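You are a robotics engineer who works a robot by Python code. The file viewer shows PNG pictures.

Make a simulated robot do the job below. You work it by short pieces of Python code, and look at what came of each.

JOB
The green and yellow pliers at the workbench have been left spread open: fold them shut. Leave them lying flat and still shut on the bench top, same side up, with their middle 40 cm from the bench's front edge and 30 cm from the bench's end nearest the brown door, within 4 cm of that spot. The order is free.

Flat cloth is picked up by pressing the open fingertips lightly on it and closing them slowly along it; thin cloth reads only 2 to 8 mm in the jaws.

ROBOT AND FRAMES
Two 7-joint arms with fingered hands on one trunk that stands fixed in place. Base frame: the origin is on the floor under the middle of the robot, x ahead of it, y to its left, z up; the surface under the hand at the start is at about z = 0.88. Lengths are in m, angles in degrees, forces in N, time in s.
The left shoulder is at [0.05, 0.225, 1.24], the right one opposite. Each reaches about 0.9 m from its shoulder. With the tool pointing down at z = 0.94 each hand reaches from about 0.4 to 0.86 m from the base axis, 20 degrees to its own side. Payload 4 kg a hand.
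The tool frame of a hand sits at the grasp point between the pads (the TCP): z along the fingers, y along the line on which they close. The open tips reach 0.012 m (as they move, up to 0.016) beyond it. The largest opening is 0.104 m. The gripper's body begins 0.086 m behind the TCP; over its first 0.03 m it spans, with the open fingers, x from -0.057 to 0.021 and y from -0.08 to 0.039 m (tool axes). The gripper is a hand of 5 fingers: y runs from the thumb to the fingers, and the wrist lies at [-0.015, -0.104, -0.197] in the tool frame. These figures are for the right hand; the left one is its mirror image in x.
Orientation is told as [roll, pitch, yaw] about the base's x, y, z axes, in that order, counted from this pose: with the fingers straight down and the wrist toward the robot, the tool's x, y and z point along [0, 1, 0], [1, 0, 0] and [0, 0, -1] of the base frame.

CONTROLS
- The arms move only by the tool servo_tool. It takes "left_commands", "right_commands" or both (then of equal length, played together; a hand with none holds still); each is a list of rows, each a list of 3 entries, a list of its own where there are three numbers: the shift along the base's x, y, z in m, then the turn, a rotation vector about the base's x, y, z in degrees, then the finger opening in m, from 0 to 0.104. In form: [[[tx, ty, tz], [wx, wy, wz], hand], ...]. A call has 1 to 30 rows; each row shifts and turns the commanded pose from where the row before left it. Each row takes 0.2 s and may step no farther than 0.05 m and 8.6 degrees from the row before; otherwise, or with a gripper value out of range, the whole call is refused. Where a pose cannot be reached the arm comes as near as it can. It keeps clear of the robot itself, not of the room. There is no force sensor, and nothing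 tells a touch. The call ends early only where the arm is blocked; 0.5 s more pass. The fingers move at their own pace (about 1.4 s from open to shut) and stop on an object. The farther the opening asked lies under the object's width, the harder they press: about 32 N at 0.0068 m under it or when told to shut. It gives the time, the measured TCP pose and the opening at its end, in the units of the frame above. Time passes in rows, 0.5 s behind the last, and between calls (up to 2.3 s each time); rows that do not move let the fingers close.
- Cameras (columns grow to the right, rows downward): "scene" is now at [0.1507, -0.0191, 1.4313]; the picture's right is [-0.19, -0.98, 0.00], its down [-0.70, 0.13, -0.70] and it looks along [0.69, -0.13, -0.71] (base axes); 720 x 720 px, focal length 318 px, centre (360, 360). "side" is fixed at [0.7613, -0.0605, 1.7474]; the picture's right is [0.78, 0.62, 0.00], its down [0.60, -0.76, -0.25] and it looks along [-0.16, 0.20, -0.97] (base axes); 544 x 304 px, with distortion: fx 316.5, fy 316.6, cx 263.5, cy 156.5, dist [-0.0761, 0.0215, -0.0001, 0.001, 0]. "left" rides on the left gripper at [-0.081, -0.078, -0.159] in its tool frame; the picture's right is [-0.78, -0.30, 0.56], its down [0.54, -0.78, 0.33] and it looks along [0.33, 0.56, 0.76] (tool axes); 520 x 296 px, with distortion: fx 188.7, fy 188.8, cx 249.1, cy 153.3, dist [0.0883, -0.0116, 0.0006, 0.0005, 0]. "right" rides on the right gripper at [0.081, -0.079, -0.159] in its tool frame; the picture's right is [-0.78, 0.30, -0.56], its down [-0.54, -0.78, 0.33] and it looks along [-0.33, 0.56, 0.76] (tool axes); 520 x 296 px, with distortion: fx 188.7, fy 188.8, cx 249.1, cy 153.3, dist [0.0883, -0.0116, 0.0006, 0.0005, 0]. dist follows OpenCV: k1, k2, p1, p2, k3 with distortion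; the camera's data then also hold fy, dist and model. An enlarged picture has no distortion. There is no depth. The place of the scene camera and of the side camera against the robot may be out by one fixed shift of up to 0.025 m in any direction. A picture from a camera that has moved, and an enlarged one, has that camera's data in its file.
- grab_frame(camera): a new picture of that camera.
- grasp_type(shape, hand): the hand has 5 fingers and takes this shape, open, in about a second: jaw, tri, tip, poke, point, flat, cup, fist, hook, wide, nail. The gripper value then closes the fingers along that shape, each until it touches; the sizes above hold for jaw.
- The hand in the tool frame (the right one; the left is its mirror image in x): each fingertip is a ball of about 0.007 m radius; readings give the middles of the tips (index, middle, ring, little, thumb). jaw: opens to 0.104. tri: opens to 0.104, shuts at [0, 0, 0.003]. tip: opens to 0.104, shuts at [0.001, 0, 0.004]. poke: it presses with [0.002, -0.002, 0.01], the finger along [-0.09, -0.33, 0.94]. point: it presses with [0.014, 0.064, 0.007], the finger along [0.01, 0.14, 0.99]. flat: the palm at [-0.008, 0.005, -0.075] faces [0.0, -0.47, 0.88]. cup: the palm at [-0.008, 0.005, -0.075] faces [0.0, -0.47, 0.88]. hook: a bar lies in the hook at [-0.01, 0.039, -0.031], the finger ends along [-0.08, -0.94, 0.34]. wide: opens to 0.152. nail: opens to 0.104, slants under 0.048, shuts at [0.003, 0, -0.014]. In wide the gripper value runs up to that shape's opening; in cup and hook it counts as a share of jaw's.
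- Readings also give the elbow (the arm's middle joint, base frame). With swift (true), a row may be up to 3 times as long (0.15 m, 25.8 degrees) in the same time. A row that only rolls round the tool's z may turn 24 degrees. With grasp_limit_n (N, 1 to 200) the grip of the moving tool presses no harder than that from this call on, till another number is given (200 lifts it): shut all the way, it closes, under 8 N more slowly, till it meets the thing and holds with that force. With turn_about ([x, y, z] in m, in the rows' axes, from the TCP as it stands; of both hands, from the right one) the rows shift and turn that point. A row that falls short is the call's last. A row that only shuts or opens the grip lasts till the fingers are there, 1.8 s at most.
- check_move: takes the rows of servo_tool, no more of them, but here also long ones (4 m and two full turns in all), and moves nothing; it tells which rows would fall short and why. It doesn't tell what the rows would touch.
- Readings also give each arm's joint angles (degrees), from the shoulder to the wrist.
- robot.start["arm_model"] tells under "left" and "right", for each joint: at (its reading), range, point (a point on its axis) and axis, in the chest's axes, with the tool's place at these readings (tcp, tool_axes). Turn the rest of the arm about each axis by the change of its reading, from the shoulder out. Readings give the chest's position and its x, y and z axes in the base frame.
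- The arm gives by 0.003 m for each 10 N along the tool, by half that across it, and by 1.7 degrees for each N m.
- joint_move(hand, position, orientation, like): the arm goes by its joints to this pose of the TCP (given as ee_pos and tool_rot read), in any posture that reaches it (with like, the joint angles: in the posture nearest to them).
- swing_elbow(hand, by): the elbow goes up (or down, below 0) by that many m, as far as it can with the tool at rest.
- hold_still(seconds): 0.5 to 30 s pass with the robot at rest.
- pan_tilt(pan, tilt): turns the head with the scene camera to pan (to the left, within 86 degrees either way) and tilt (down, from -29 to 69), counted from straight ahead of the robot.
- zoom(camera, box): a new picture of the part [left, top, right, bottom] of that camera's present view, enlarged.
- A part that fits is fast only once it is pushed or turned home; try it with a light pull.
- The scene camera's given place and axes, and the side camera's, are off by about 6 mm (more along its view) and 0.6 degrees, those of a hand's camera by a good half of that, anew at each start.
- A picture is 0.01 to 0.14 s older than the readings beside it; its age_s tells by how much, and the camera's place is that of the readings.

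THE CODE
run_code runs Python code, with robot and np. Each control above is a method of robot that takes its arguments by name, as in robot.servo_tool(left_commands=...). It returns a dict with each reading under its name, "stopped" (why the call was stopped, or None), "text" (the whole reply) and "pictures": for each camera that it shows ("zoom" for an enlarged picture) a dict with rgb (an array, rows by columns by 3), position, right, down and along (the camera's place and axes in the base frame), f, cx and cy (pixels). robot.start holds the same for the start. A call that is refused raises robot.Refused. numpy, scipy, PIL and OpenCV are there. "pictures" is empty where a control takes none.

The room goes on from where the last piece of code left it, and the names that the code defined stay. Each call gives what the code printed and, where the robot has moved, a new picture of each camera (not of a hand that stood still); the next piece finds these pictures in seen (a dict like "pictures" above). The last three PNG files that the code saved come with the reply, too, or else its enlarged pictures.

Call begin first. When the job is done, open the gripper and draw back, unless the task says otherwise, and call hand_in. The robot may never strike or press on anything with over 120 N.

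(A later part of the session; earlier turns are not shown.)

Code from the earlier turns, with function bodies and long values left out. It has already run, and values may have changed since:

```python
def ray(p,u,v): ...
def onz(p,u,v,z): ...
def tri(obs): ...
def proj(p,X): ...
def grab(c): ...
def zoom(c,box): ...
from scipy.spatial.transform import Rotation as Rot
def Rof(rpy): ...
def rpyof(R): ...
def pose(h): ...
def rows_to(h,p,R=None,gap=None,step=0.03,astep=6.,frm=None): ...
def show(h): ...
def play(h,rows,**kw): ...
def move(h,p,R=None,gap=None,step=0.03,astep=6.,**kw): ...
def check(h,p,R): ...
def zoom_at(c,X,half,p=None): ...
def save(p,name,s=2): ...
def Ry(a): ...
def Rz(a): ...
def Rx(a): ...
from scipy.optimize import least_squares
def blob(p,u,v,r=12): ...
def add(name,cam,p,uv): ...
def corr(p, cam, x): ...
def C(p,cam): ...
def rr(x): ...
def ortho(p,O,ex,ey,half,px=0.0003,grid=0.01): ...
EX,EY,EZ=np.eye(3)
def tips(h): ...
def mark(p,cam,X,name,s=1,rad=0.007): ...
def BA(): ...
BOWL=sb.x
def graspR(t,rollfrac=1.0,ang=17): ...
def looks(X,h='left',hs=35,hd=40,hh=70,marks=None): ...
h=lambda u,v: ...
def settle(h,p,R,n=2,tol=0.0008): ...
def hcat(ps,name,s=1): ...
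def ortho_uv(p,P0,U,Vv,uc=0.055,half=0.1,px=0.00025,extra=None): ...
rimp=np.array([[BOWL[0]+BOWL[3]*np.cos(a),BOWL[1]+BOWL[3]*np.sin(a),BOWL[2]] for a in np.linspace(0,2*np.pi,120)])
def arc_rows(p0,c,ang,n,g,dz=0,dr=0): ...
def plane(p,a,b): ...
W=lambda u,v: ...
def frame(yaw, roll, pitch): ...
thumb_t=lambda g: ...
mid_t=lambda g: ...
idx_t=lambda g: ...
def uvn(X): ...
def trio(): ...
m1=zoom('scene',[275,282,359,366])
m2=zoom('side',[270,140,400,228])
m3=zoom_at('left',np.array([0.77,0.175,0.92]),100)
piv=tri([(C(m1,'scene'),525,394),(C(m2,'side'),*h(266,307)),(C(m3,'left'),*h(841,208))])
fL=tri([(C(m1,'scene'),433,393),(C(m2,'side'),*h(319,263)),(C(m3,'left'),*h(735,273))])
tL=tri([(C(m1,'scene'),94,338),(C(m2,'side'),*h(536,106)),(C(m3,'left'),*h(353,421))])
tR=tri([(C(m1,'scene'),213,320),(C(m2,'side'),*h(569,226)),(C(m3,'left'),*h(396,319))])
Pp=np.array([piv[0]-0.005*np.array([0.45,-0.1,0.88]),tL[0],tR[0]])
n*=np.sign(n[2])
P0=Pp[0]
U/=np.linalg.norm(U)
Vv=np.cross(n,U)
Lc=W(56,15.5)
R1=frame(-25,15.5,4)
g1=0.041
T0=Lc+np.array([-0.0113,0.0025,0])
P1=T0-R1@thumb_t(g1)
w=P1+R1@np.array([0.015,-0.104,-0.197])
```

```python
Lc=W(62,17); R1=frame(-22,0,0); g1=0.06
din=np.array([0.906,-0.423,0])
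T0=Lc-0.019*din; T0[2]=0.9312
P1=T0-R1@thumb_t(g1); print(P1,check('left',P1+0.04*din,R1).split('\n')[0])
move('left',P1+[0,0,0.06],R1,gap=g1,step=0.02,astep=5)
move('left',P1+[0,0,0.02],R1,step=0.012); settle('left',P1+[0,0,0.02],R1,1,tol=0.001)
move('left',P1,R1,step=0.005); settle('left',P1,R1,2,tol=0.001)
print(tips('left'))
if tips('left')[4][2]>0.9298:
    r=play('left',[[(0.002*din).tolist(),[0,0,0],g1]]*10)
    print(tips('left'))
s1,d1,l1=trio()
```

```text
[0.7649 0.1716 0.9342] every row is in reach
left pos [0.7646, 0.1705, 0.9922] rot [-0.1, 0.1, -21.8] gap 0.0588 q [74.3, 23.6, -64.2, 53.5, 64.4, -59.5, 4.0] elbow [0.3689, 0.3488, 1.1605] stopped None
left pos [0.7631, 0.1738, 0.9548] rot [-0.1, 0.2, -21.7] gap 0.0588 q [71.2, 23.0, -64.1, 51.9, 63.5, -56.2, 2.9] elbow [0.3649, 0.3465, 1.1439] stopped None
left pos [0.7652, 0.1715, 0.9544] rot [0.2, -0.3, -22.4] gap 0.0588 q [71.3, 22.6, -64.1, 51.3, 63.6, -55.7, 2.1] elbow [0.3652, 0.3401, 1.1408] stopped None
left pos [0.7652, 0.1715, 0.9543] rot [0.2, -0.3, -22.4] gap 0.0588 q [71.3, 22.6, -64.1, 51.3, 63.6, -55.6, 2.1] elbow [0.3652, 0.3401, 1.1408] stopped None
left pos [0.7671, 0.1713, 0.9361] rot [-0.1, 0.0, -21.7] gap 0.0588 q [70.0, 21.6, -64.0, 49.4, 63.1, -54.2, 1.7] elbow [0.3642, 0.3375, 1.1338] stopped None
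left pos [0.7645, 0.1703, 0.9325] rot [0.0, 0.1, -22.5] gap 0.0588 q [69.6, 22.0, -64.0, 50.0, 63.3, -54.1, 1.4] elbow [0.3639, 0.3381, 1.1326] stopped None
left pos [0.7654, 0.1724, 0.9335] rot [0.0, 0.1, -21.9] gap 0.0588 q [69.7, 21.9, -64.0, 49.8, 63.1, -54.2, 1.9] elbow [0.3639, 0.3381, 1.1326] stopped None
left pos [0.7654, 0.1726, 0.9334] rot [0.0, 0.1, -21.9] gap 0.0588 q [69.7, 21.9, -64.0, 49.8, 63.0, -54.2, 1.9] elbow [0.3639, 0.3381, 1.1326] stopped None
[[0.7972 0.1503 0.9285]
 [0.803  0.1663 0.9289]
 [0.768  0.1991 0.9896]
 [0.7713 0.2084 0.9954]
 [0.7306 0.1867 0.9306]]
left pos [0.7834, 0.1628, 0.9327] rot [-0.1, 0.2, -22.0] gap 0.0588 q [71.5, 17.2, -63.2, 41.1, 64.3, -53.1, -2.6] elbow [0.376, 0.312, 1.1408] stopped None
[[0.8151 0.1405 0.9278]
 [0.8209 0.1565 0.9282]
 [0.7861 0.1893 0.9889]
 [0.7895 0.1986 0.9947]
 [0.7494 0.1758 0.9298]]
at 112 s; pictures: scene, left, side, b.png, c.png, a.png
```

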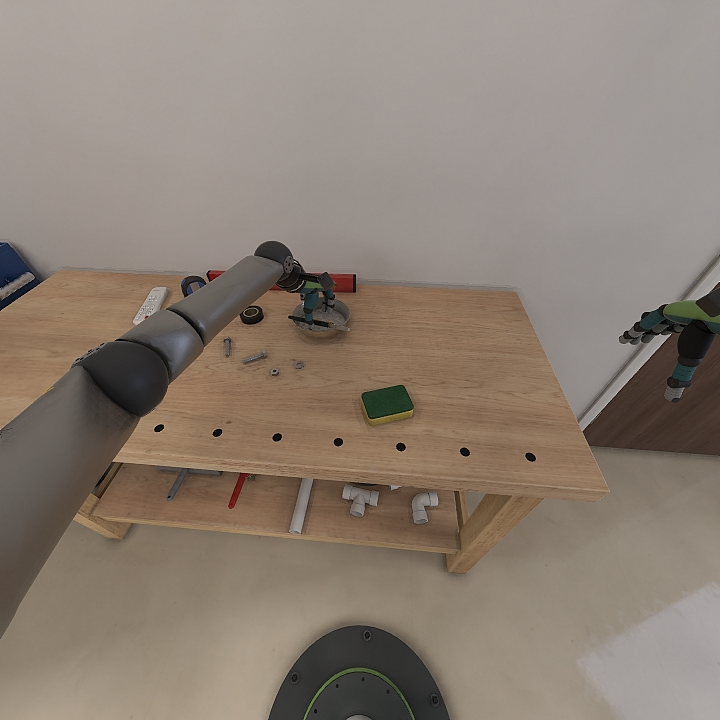

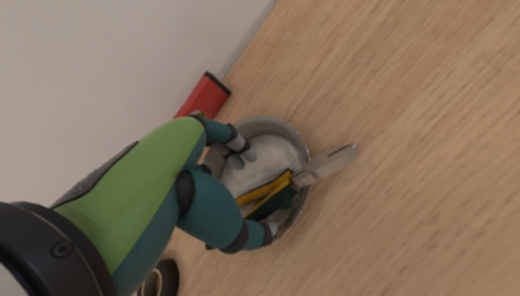

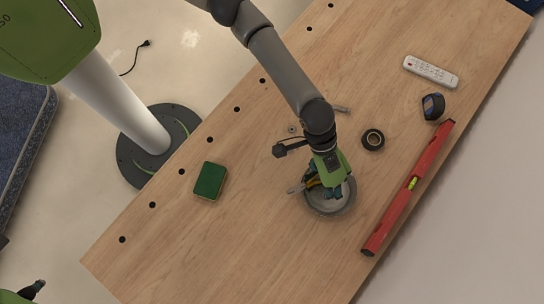

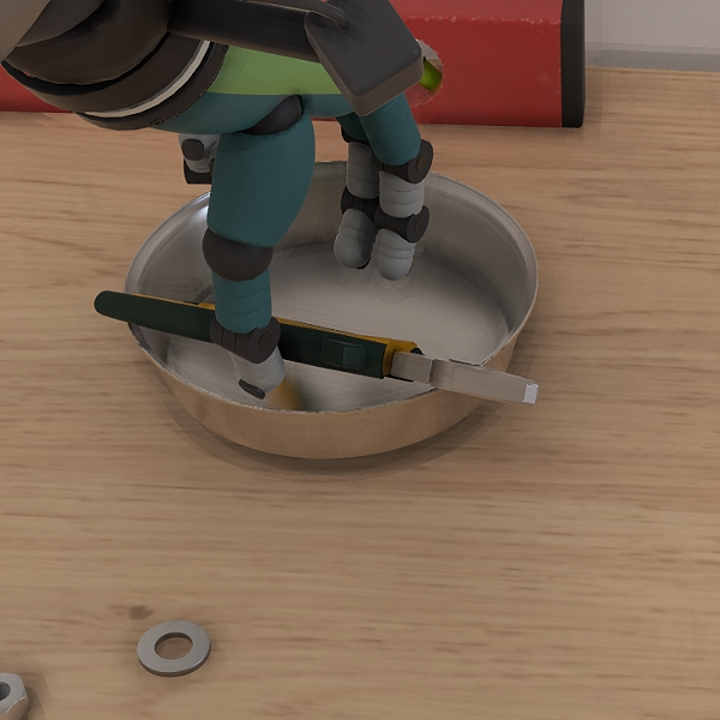

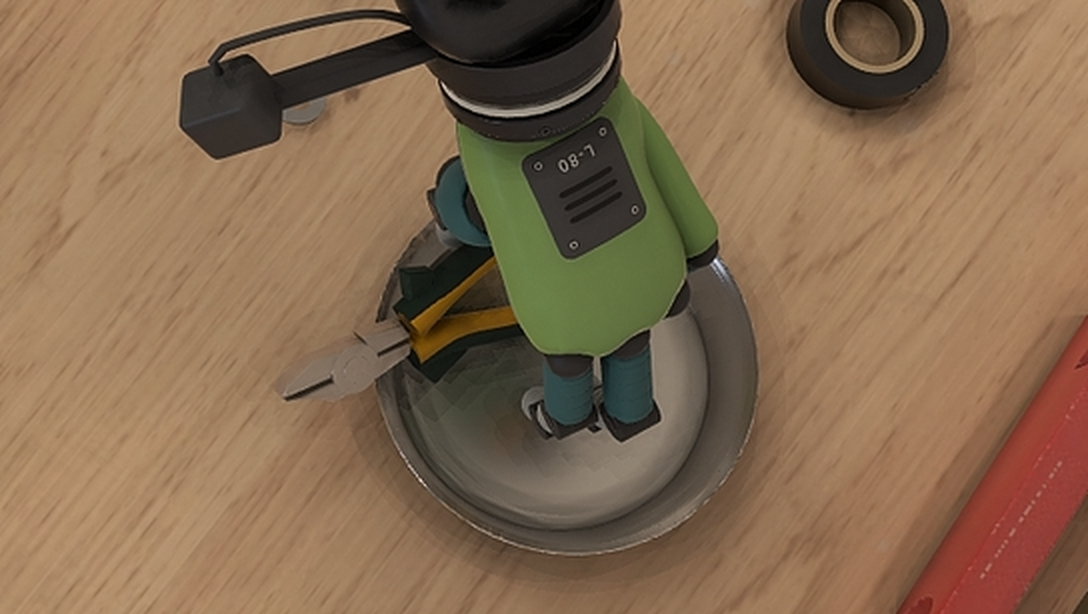

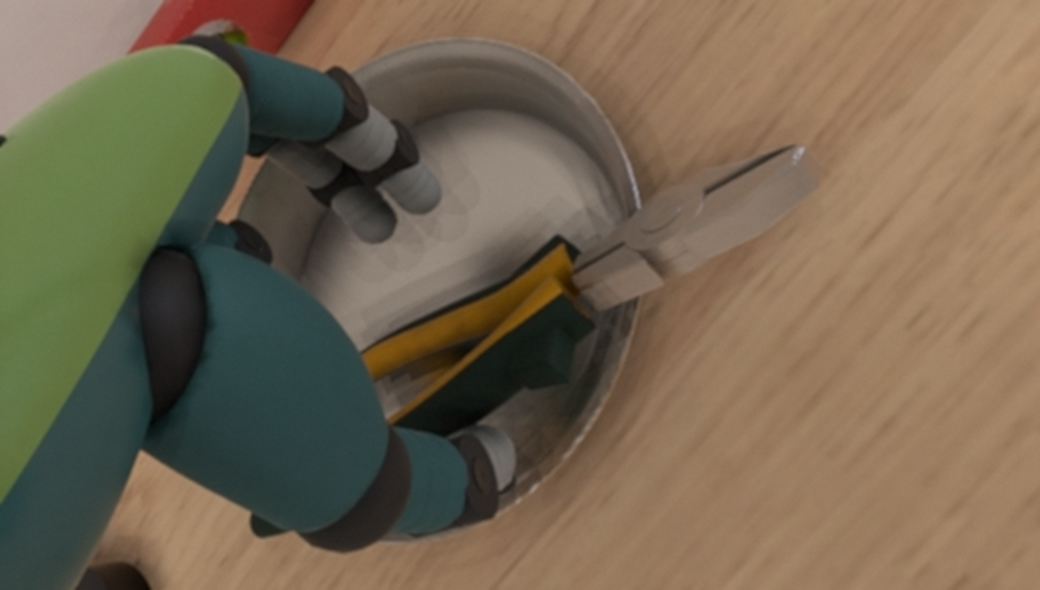

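```python
Uh=np.array([0.423,0.906,0])
r=play('left',[[(0.0017*din-0.0008*Uh).tolist(),[0,0,0],g1]]*8)
print(tips('left'))
s1,d1,l1=trio()
```

```text
left pos [0.7918, 0.1538, 0.9332] rot [0.0, 0.1, -21.9] gap 0.06 q [72.7, 13.6, -62.7, 35.1, 64.9, -52.1, -5.2] elbow [0.3839, 0.2905, 1.1482] stopped None
[[0.8236 0.1315 0.9283]
 [0.8294 0.1475 0.9287]
 [0.7944 0.1803 0.9894]
 [0.7977 0.1896 0.9952]
 [0.7564 0.1673 0.9304]]
at 114 s; pictures: scene, left, side, b.png, c.png, a.png
```

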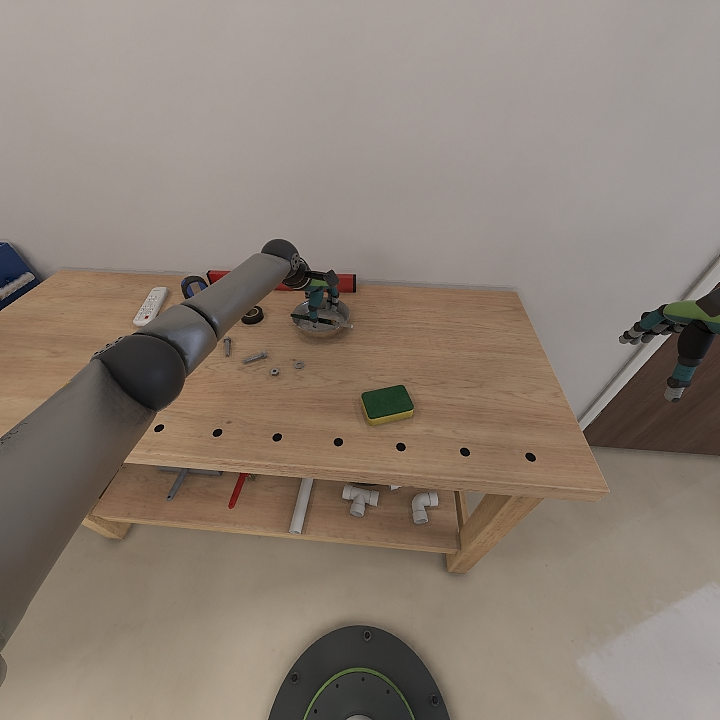

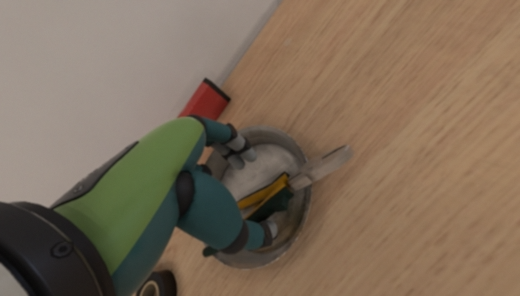

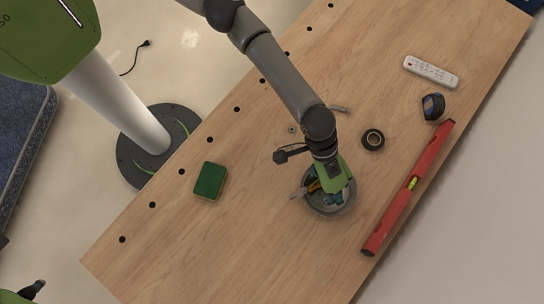

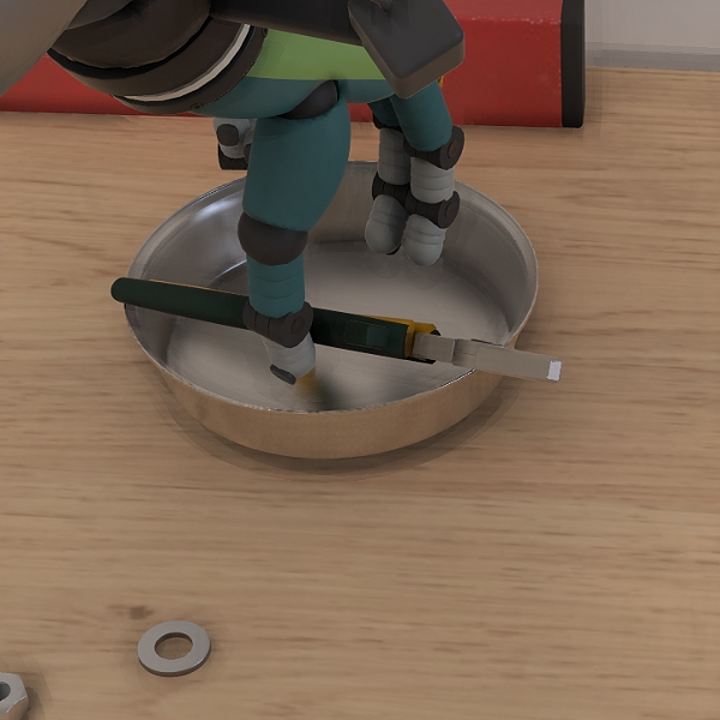

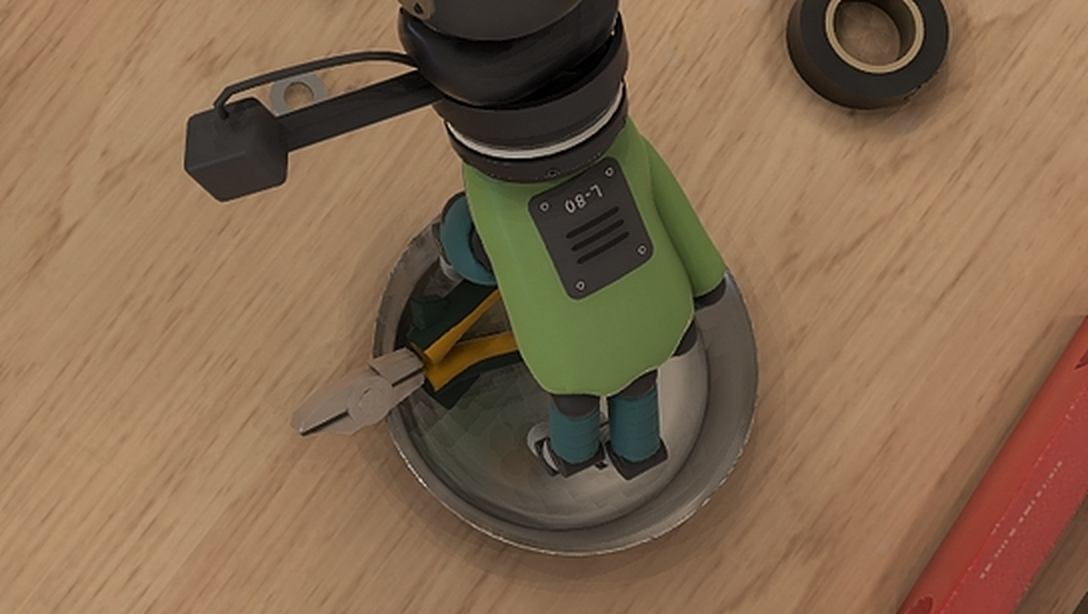

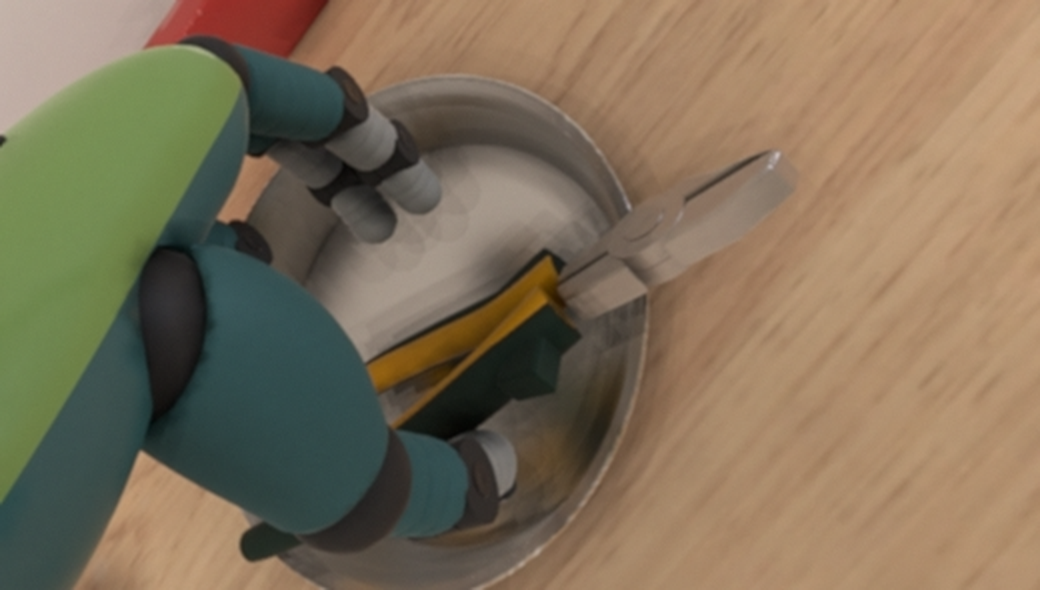

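```python
tL=tri([(C(s1,'scene'),123,290),(C(l1,'left'),*h(256,543))]); piv=tri([(C(d1,'side'),*h(370,402)),(C(l1,'left'),*h(642,224))])
print(tL,np.hypot(*(tL[0][:2]-BOWL[:2]))); print(piv,np.hypot(*(piv[0][:2]-BOWL[:2])))
print(tri([(C(s1,'scene'),555,368),(C(d1,'side'),*h(298,421)),(C(l1,'left'),*h(778,162))]))
print(tri([(C(s1,'scene'),412,338),(C(d1,'side'),*h(420,353)),(C(l1,'left'),*h(565,315))]))
mark(d1,'side',rimp[::3],'b.png',2,0.0005)
```

```text
(array([0.7943, 0.2366, 0.9235]), [0.0001, 0.0001]) 0.07437659982225768
(array([0.7615, 0.101 , 0.9346]), [0.0001, 0.0001]) 0.07991015904111334
(array([0.7449, 0.0762, 0.9395]), [0.001, 0.0013, 0.0009])
(array([0.7645, 0.1279, 0.9318]), [0.001, 0.0008, 0.0013])
at 114 s; pictures: b.png
```

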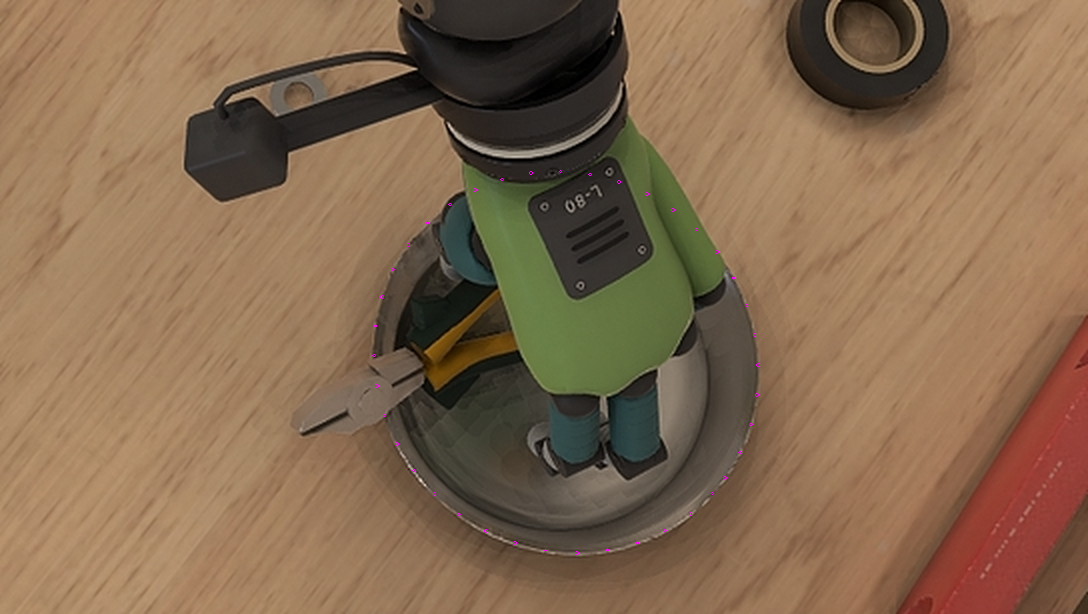

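```python
P0=piv[0]-0.005*np.array([0.6,-0.15,0.77]); tLp=tL[0]
f=lambda x:[np.linalg.norm(np.r_[x,0.8985]-tLp)-0.047,np.linalg.norm(np.r_[x,0.8985]-P0)-0.137]
tRp=np.r_[least_squares(f,[0.83,0.22]).x,0.8985]; print(tRp,np.linalg.norm(tLp-P0))
n=np.cross(tRp-P0,tLp-P0); n/=np.linalg.norm(n); U=(tLp+tRp)/2-P0; U/=np.linalg.norm(U); Vv=np.cross(n,U); print(n,U,Vv)
Lc=W(62,16); print('Lc',Lc,W(45,11),W(80,20.5),'thumb',tips('left')[4],np.linalg.norm(tips('left')[4]-Lc))
mark(s1,'scene',[Lc,W(45,11),W(80,20.5),W(100,24)],'a.png',1,0.006); mark(l1,'left',[Lc,W(45,11),W(80,20.5),W(62,-16),W(45,-11),W(80,-20.5)],'b.png',2,0.006)
```

```text
[0.8279 0.2154 0.8985] 0.13974532077505447
[ 0.5519 -0.1021  0.8277] [ 0.3855  0.9113 -0.1446] [-0.7395  0.3989  0.5423]
Lc [0.7706 0.1646 0.9305] [0.7677 0.1471 0.9302] [0.7742 0.1828 0.9303] thumb [0.7564 0.1673 0.9304] 0.01444592912486155
at 114 s; pictures: a.png, b.png
```

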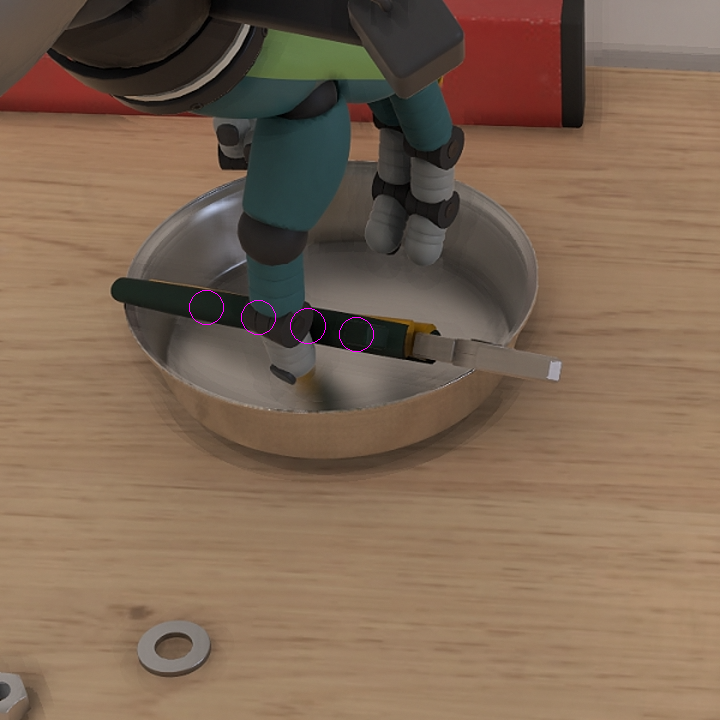

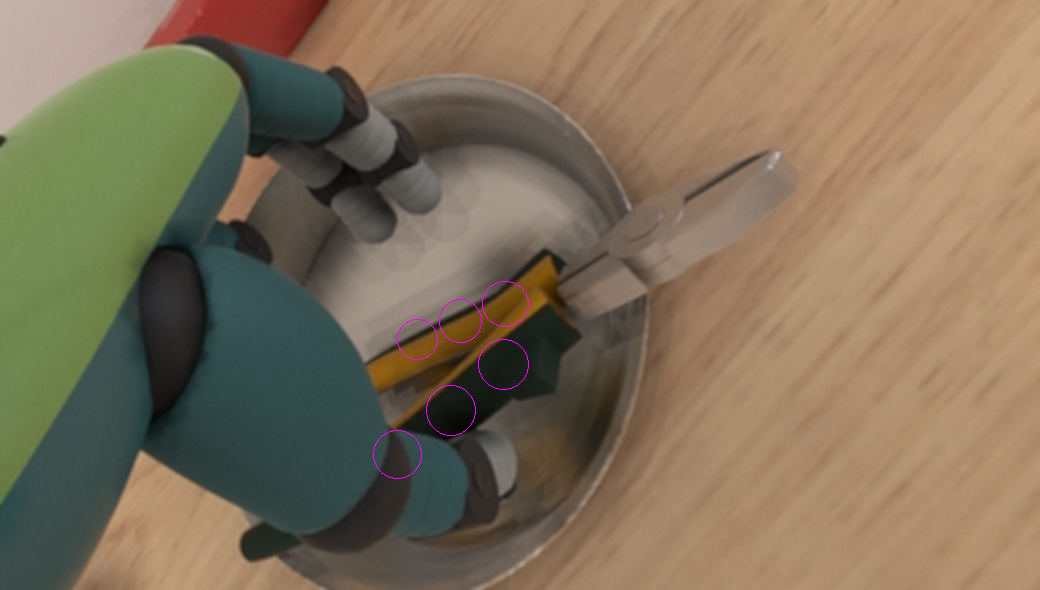

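```python
Lc=W(71,18.3); R1=frame(-12,2,0); print(Lc)
Pend=Lc-R1@np.array([0,0,0.003])+[0,0,-0.0005]
p0,Rc=pose('left'); rows=[]; prev=p0; Rp=Rc
gs=[0.06,0.054,0.048,0.042,0.036,0.030,0.024]
for i,g in enumerate(gs):
    Ri=Rot.from_rotvec(Rot.from_matrix(R1@Rc.T).as_rotvec()*min(1,(i+1)/4)).as_matrix()@Rc
    th=Pend+R1@thumb_t(0.024)
    th0=tips('left')[4]-0.002*din
    thi=th0+(th-th0)*min(1,i/3)
    p=thi-Ri@thumb_t(g)
    rows.append([(p-prev).tolist(),Rot.from_matrix(Ri@Rp.T).as_rotvec(degrees=True).tolist(),g]); prev=p; Rp=Ri
r=play('left',rows); print(Pend); print(tips('left'))
s1,d1,l1=trio()
```

```text
[0.7723 0.1737 0.9304]
left pos [0.7729, 0.1735, 0.9325] rot [0.2, 1.7, -12.1] gap 0.0247 q [72.0, 19.9, -68.1, 47.3, 58.4, -55.4, 14.8] elbow [0.3701, 0.3285, 1.1418] stopped None
[0.7724 0.1737 0.9329]
[[0.7895 0.1617 0.9283]
 [0.7916 0.1775 0.9295]
 [0.7724 0.1995 0.989 ]
 [0.7745 0.2101 0.9948]
 [0.755  0.1777 0.9295]]
at 116 s; pictures: scene, left, side, b.png, c.png, a.png
```

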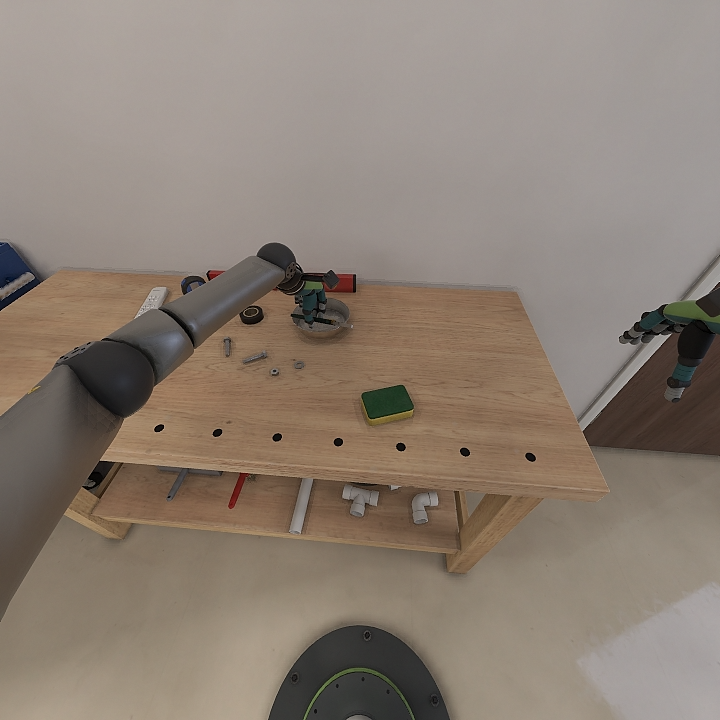

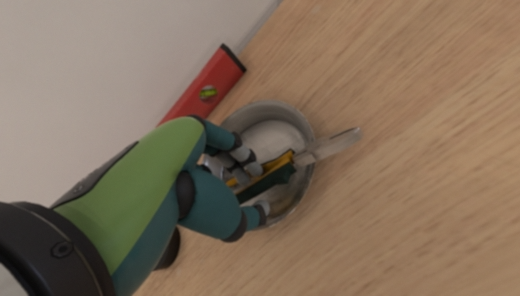

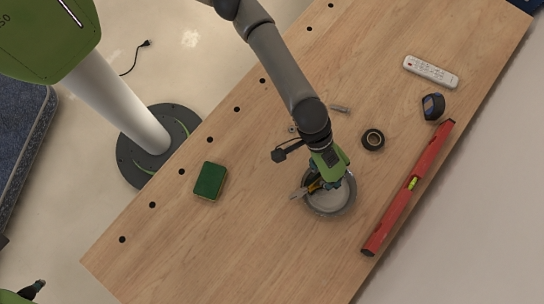

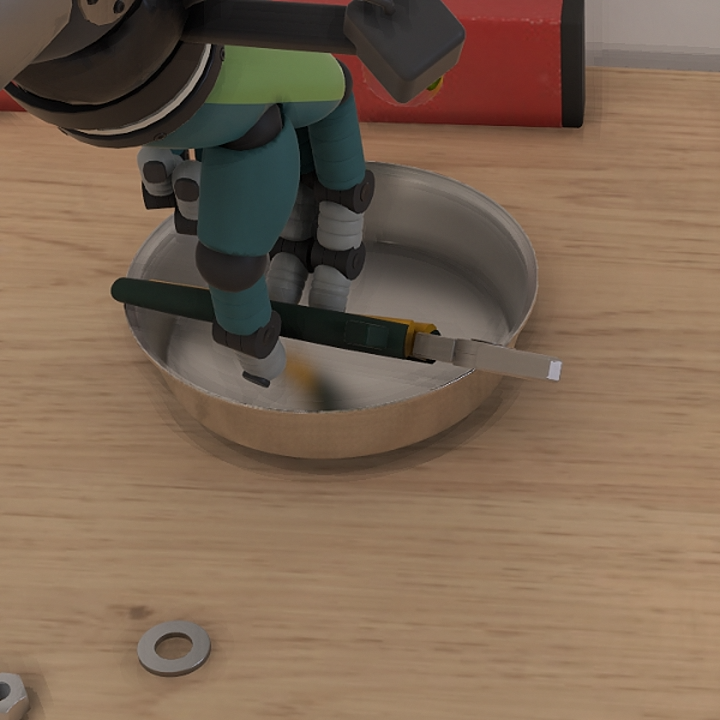

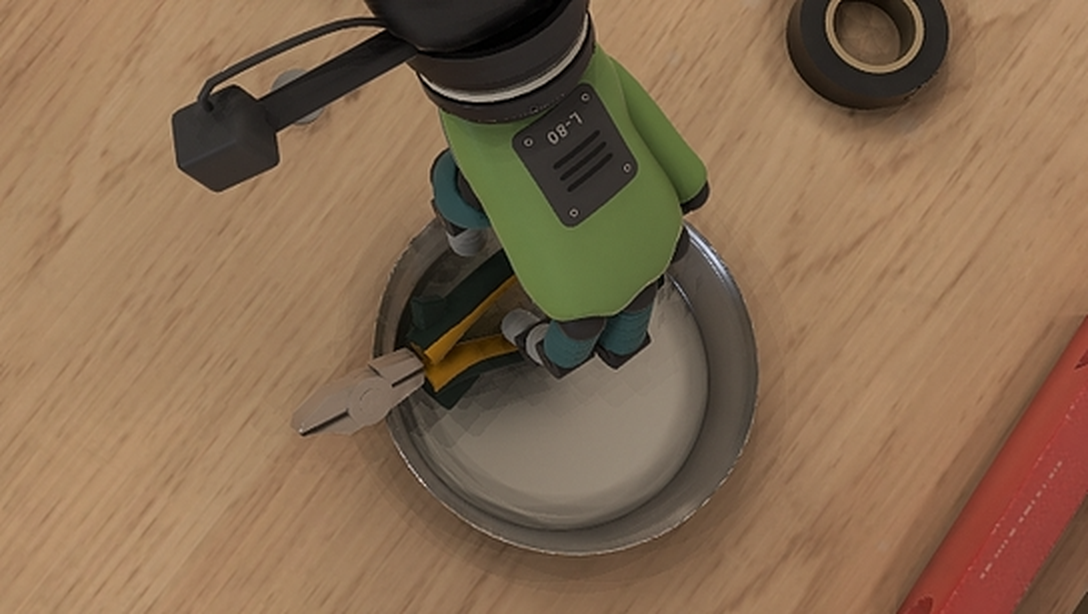

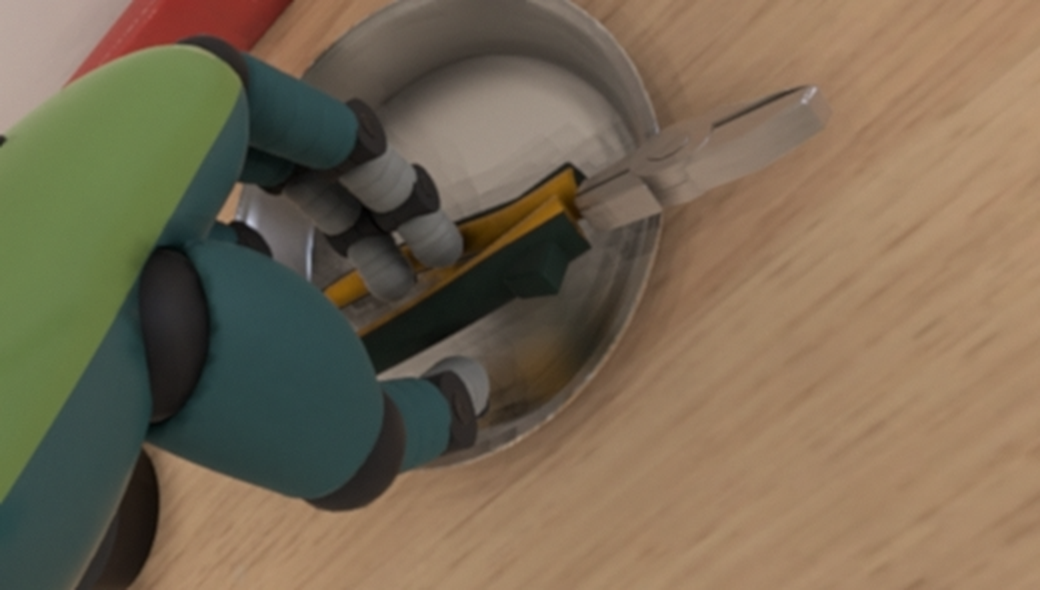

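```python
r=play('left',[[[0,0,0],[0,0,0],g] for g in (0.017,0.0,0.0)],grasp_limit_n=10)
print(r['left_fingertips'])
r=play('left',[[[0.0020,-0.0025,0.0001],[0,0,1.8],0.0]]*10)
print(r['left_fingertips']); print(tips('left'))
s1,d1,l1=trio()
```

```text
left pos [0.7729, 0.1732, 0.9322] rot [0.2, 1.7, -12.1] gap 0.0133 q [72.0, 19.9, -68.1, 47.3, 58.4, -55.3, 14.8] elbow [0.3717, 0.3284, 1.1435] stopped None
[[-0.0089, 0.0114, 0.0025], [0.0083, 0.0115, 0.0036], [0.0256, -0.0057, -0.0645], [0.0375, -0.0079, -0.0702], [-0.0006, -0.0098, 0.0022]]
left pos [0.7926, 0.148, 0.9329] rot [-0.3, 2.1, 5.9] gap 0.0118 q [74.6, 10.7, -70.0, 37.1, 47.9, -58.2, 36.0] elbow [0.3832, 0.2708, 1.1544] stopped None
[[-0.0089, 0.0114, 0.0025], [0.0083, 0.0115, 0.0036], [0.0253, -0.005, -0.0664], [0.0371, -0.0061, -0.0699], [-0.0011, -0.0082, 0.0021]]
[[0.8048 0.1403 0.93  ]
 [0.803  0.1574 0.9288]
 [0.7874 0.1732 0.9993]
 [0.7852 0.1849 1.0028]
 [0.7845 0.146  0.9311]]
at 120 s; pictures: scene, left, side, b.png, c.png, a.png
```

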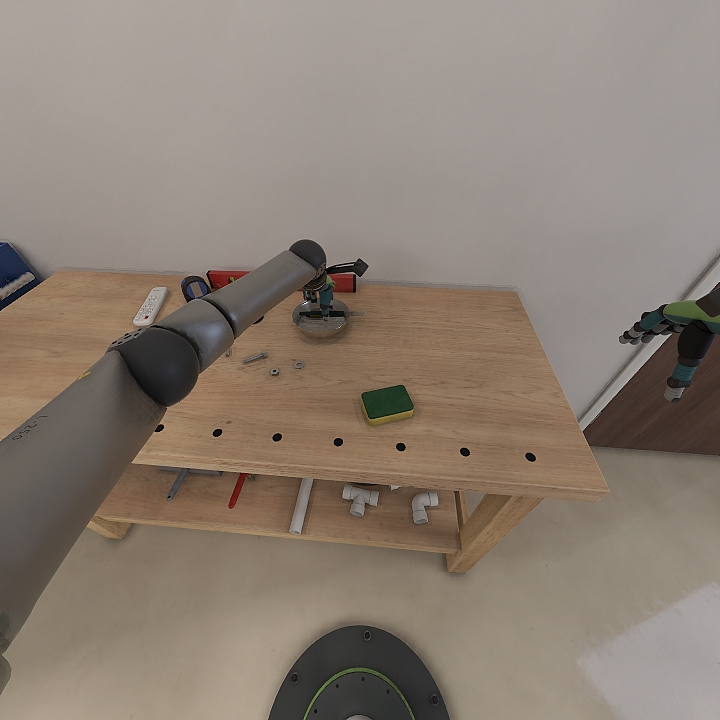

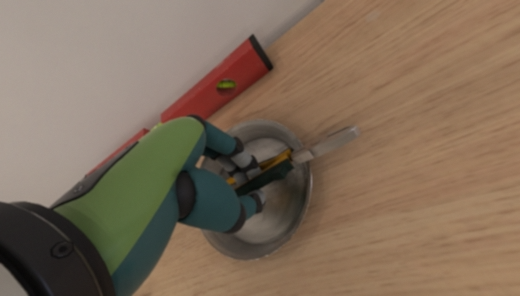

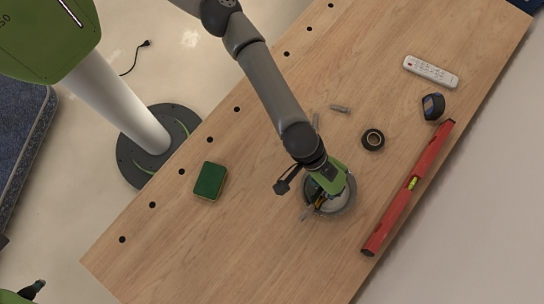

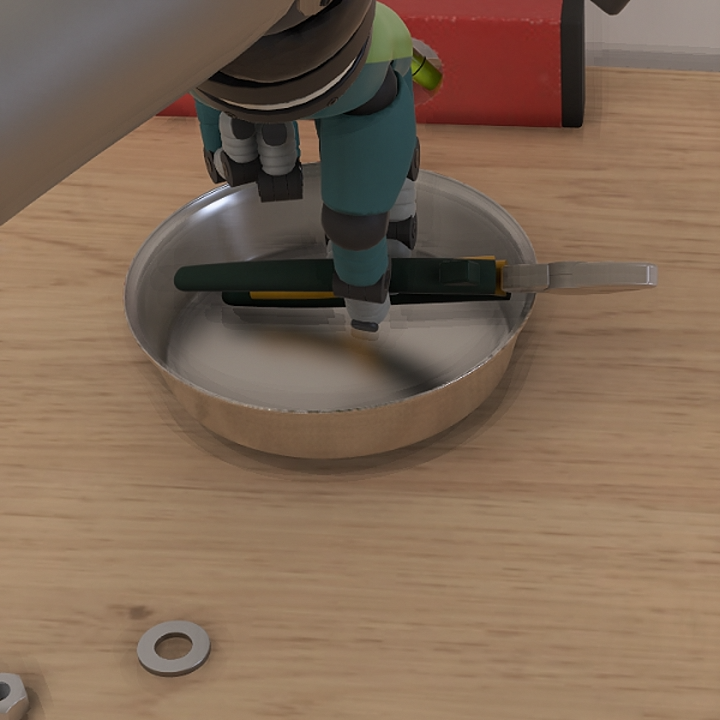

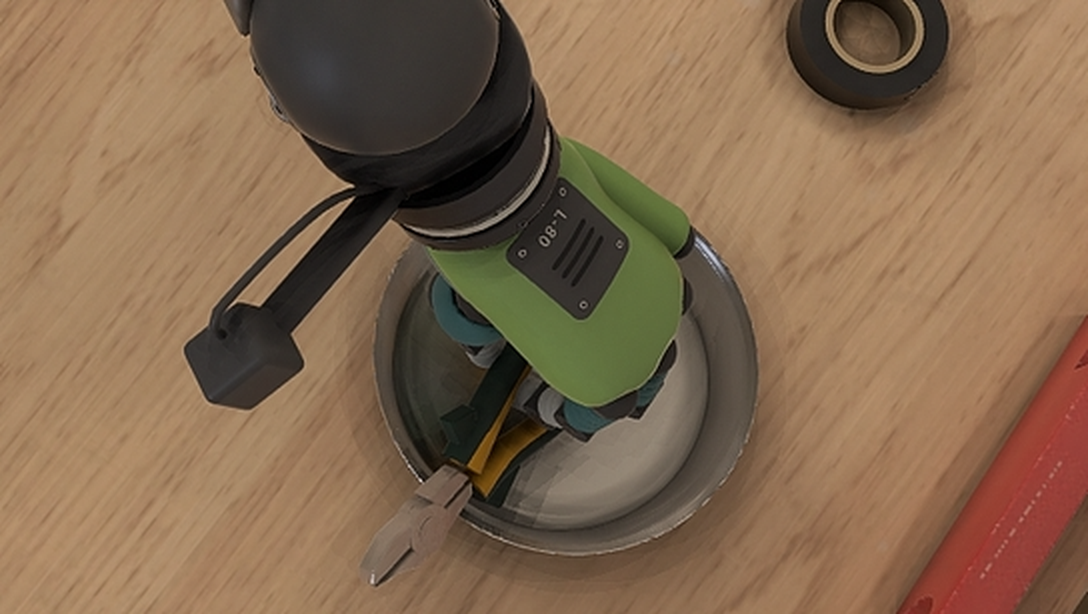

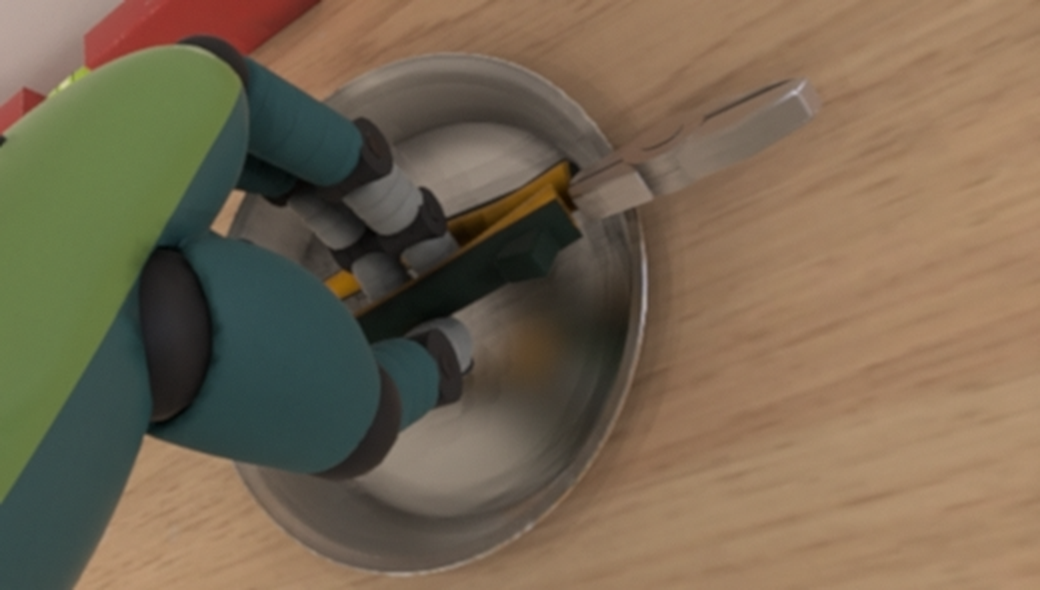

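```python
r=play('left',[[[-0.0008,0,-0.0017],[-1.3,-1.6,0],0.0]]*8)
print(r['left_fingertips']); print(tips('left'))
s1,d1,l1=trio()
```

```text
left pos [0.7865, 0.1473, 0.9187] rot [-11.5, -9.3, 7.0] gap 0.008 q [66.6, 22.6, -69.8, 57.4, 39.4, -45.8, 53.2] elbow [0.3596, 0.3417, 1.1138] stopped None
[[-0.0078, 0.007, 0.0032], [0.0099, 0.0076, 0.0018], [0.0248, -0.0046, -0.0639], [0.0371, -0.0061, -0.0699], [-0.0004, -0.0069, 0.0009]]
[[0.7946 0.14   0.9183]
 [0.7934 0.1576 0.9162]
 [0.7682 0.1824 0.9749]
 [0.7646 0.1953 0.978 ]
 [0.7799 0.1459 0.9168]]
at 122 s; pictures: scene, left, side, b.png, c.png, a.png
```

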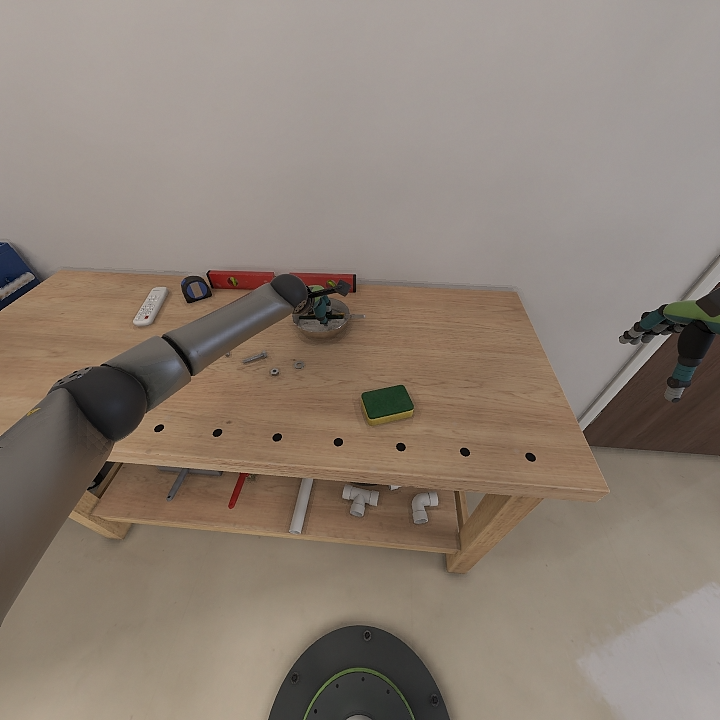

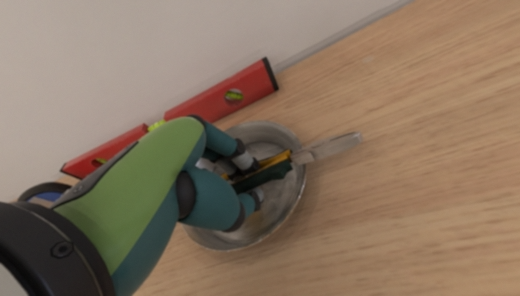

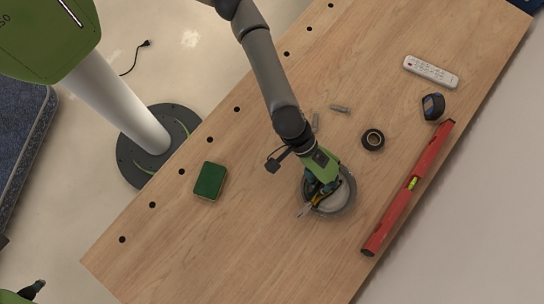

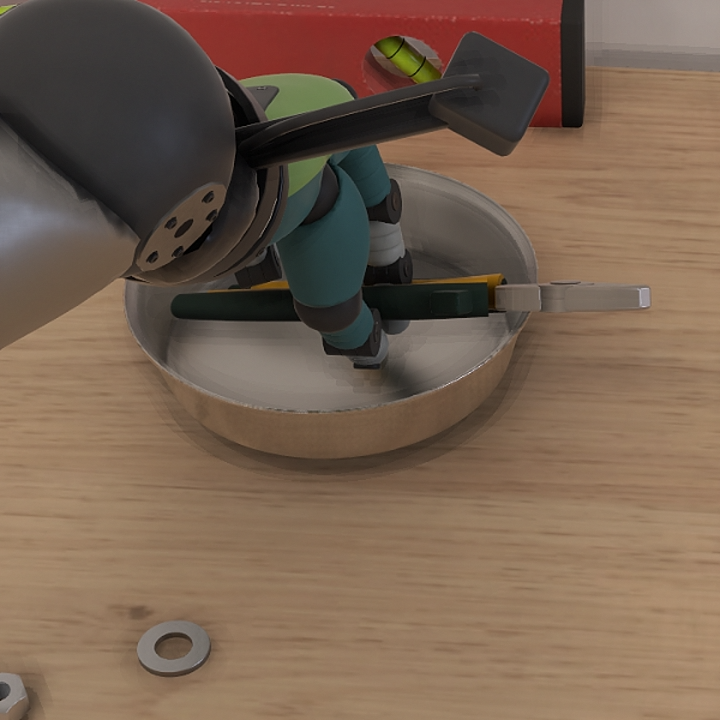

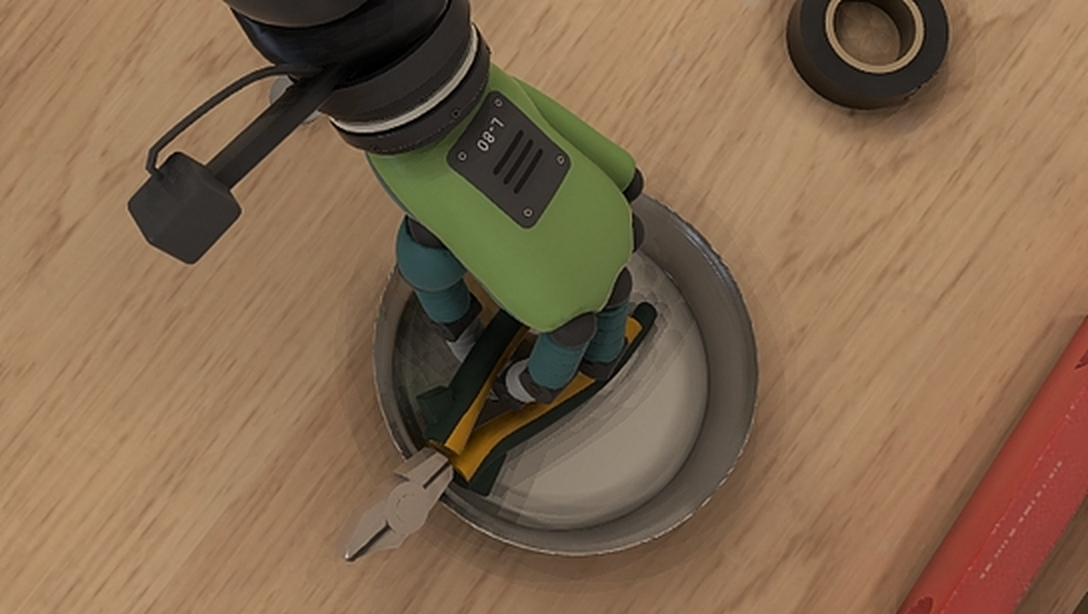

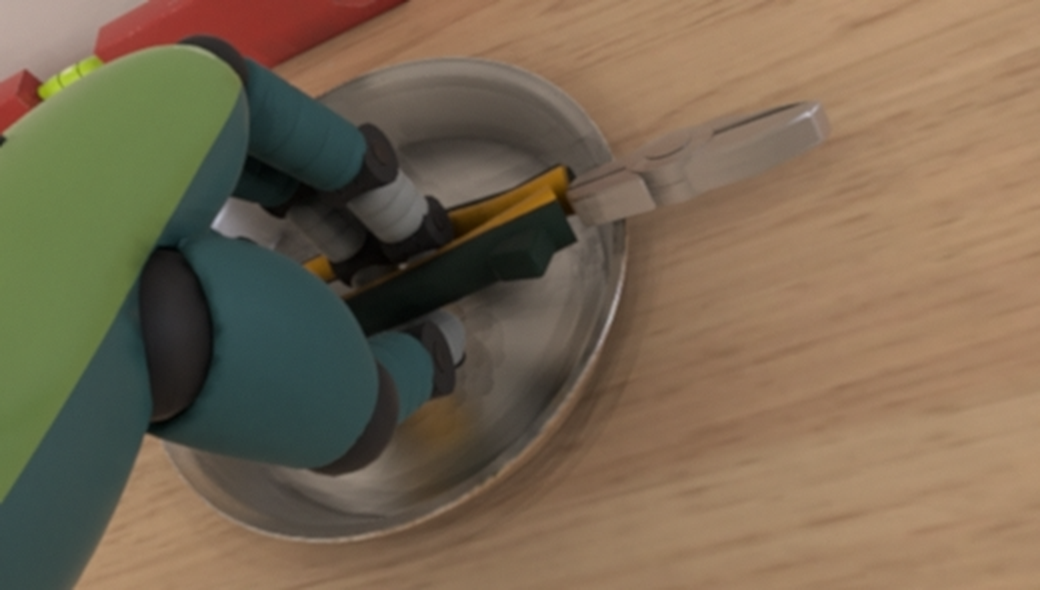

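```python
r=play('left',[[[0,0,0],[0,0,0],0.008],[[0,0,-0.001],[0,0,0],0.008],[[-0.001,0,-0.001],[0,0,0],0.0115],[[0,0,0],[0,0,0],0.0115],[[-0.001,0,0],[0,0,0],0.015],[[0,0,0],[0,0,0],0.015],[[-0.001,0,0],[0,0,0],0.019],[[0,0,0],[0,0,0],0.019],[[-0.001,0,0],[0,0,0],0.024]])
print(tips('left'))
s1,d1,l1=trio()
```

```text
left pos [0.7823, 0.1474, 0.9187] rot [-11.5, -9.8, 7.0] gap 0.0226 q [66.0, 23.2, -69.7, 58.9, 38.0, -45.8, 54.5] elbow [0.3487, 0.3442, 1.1115] stopped None
[[0.8024 0.1409 0.92  ]
 [0.8015 0.1572 0.9162]
 [0.763  0.1808 0.9666]
 [0.7602 0.193  0.9699]
 [0.7635 0.1442 0.913 ]]
at 124 s; pictures: scene, left, side, b.png, c.png, a.png
```

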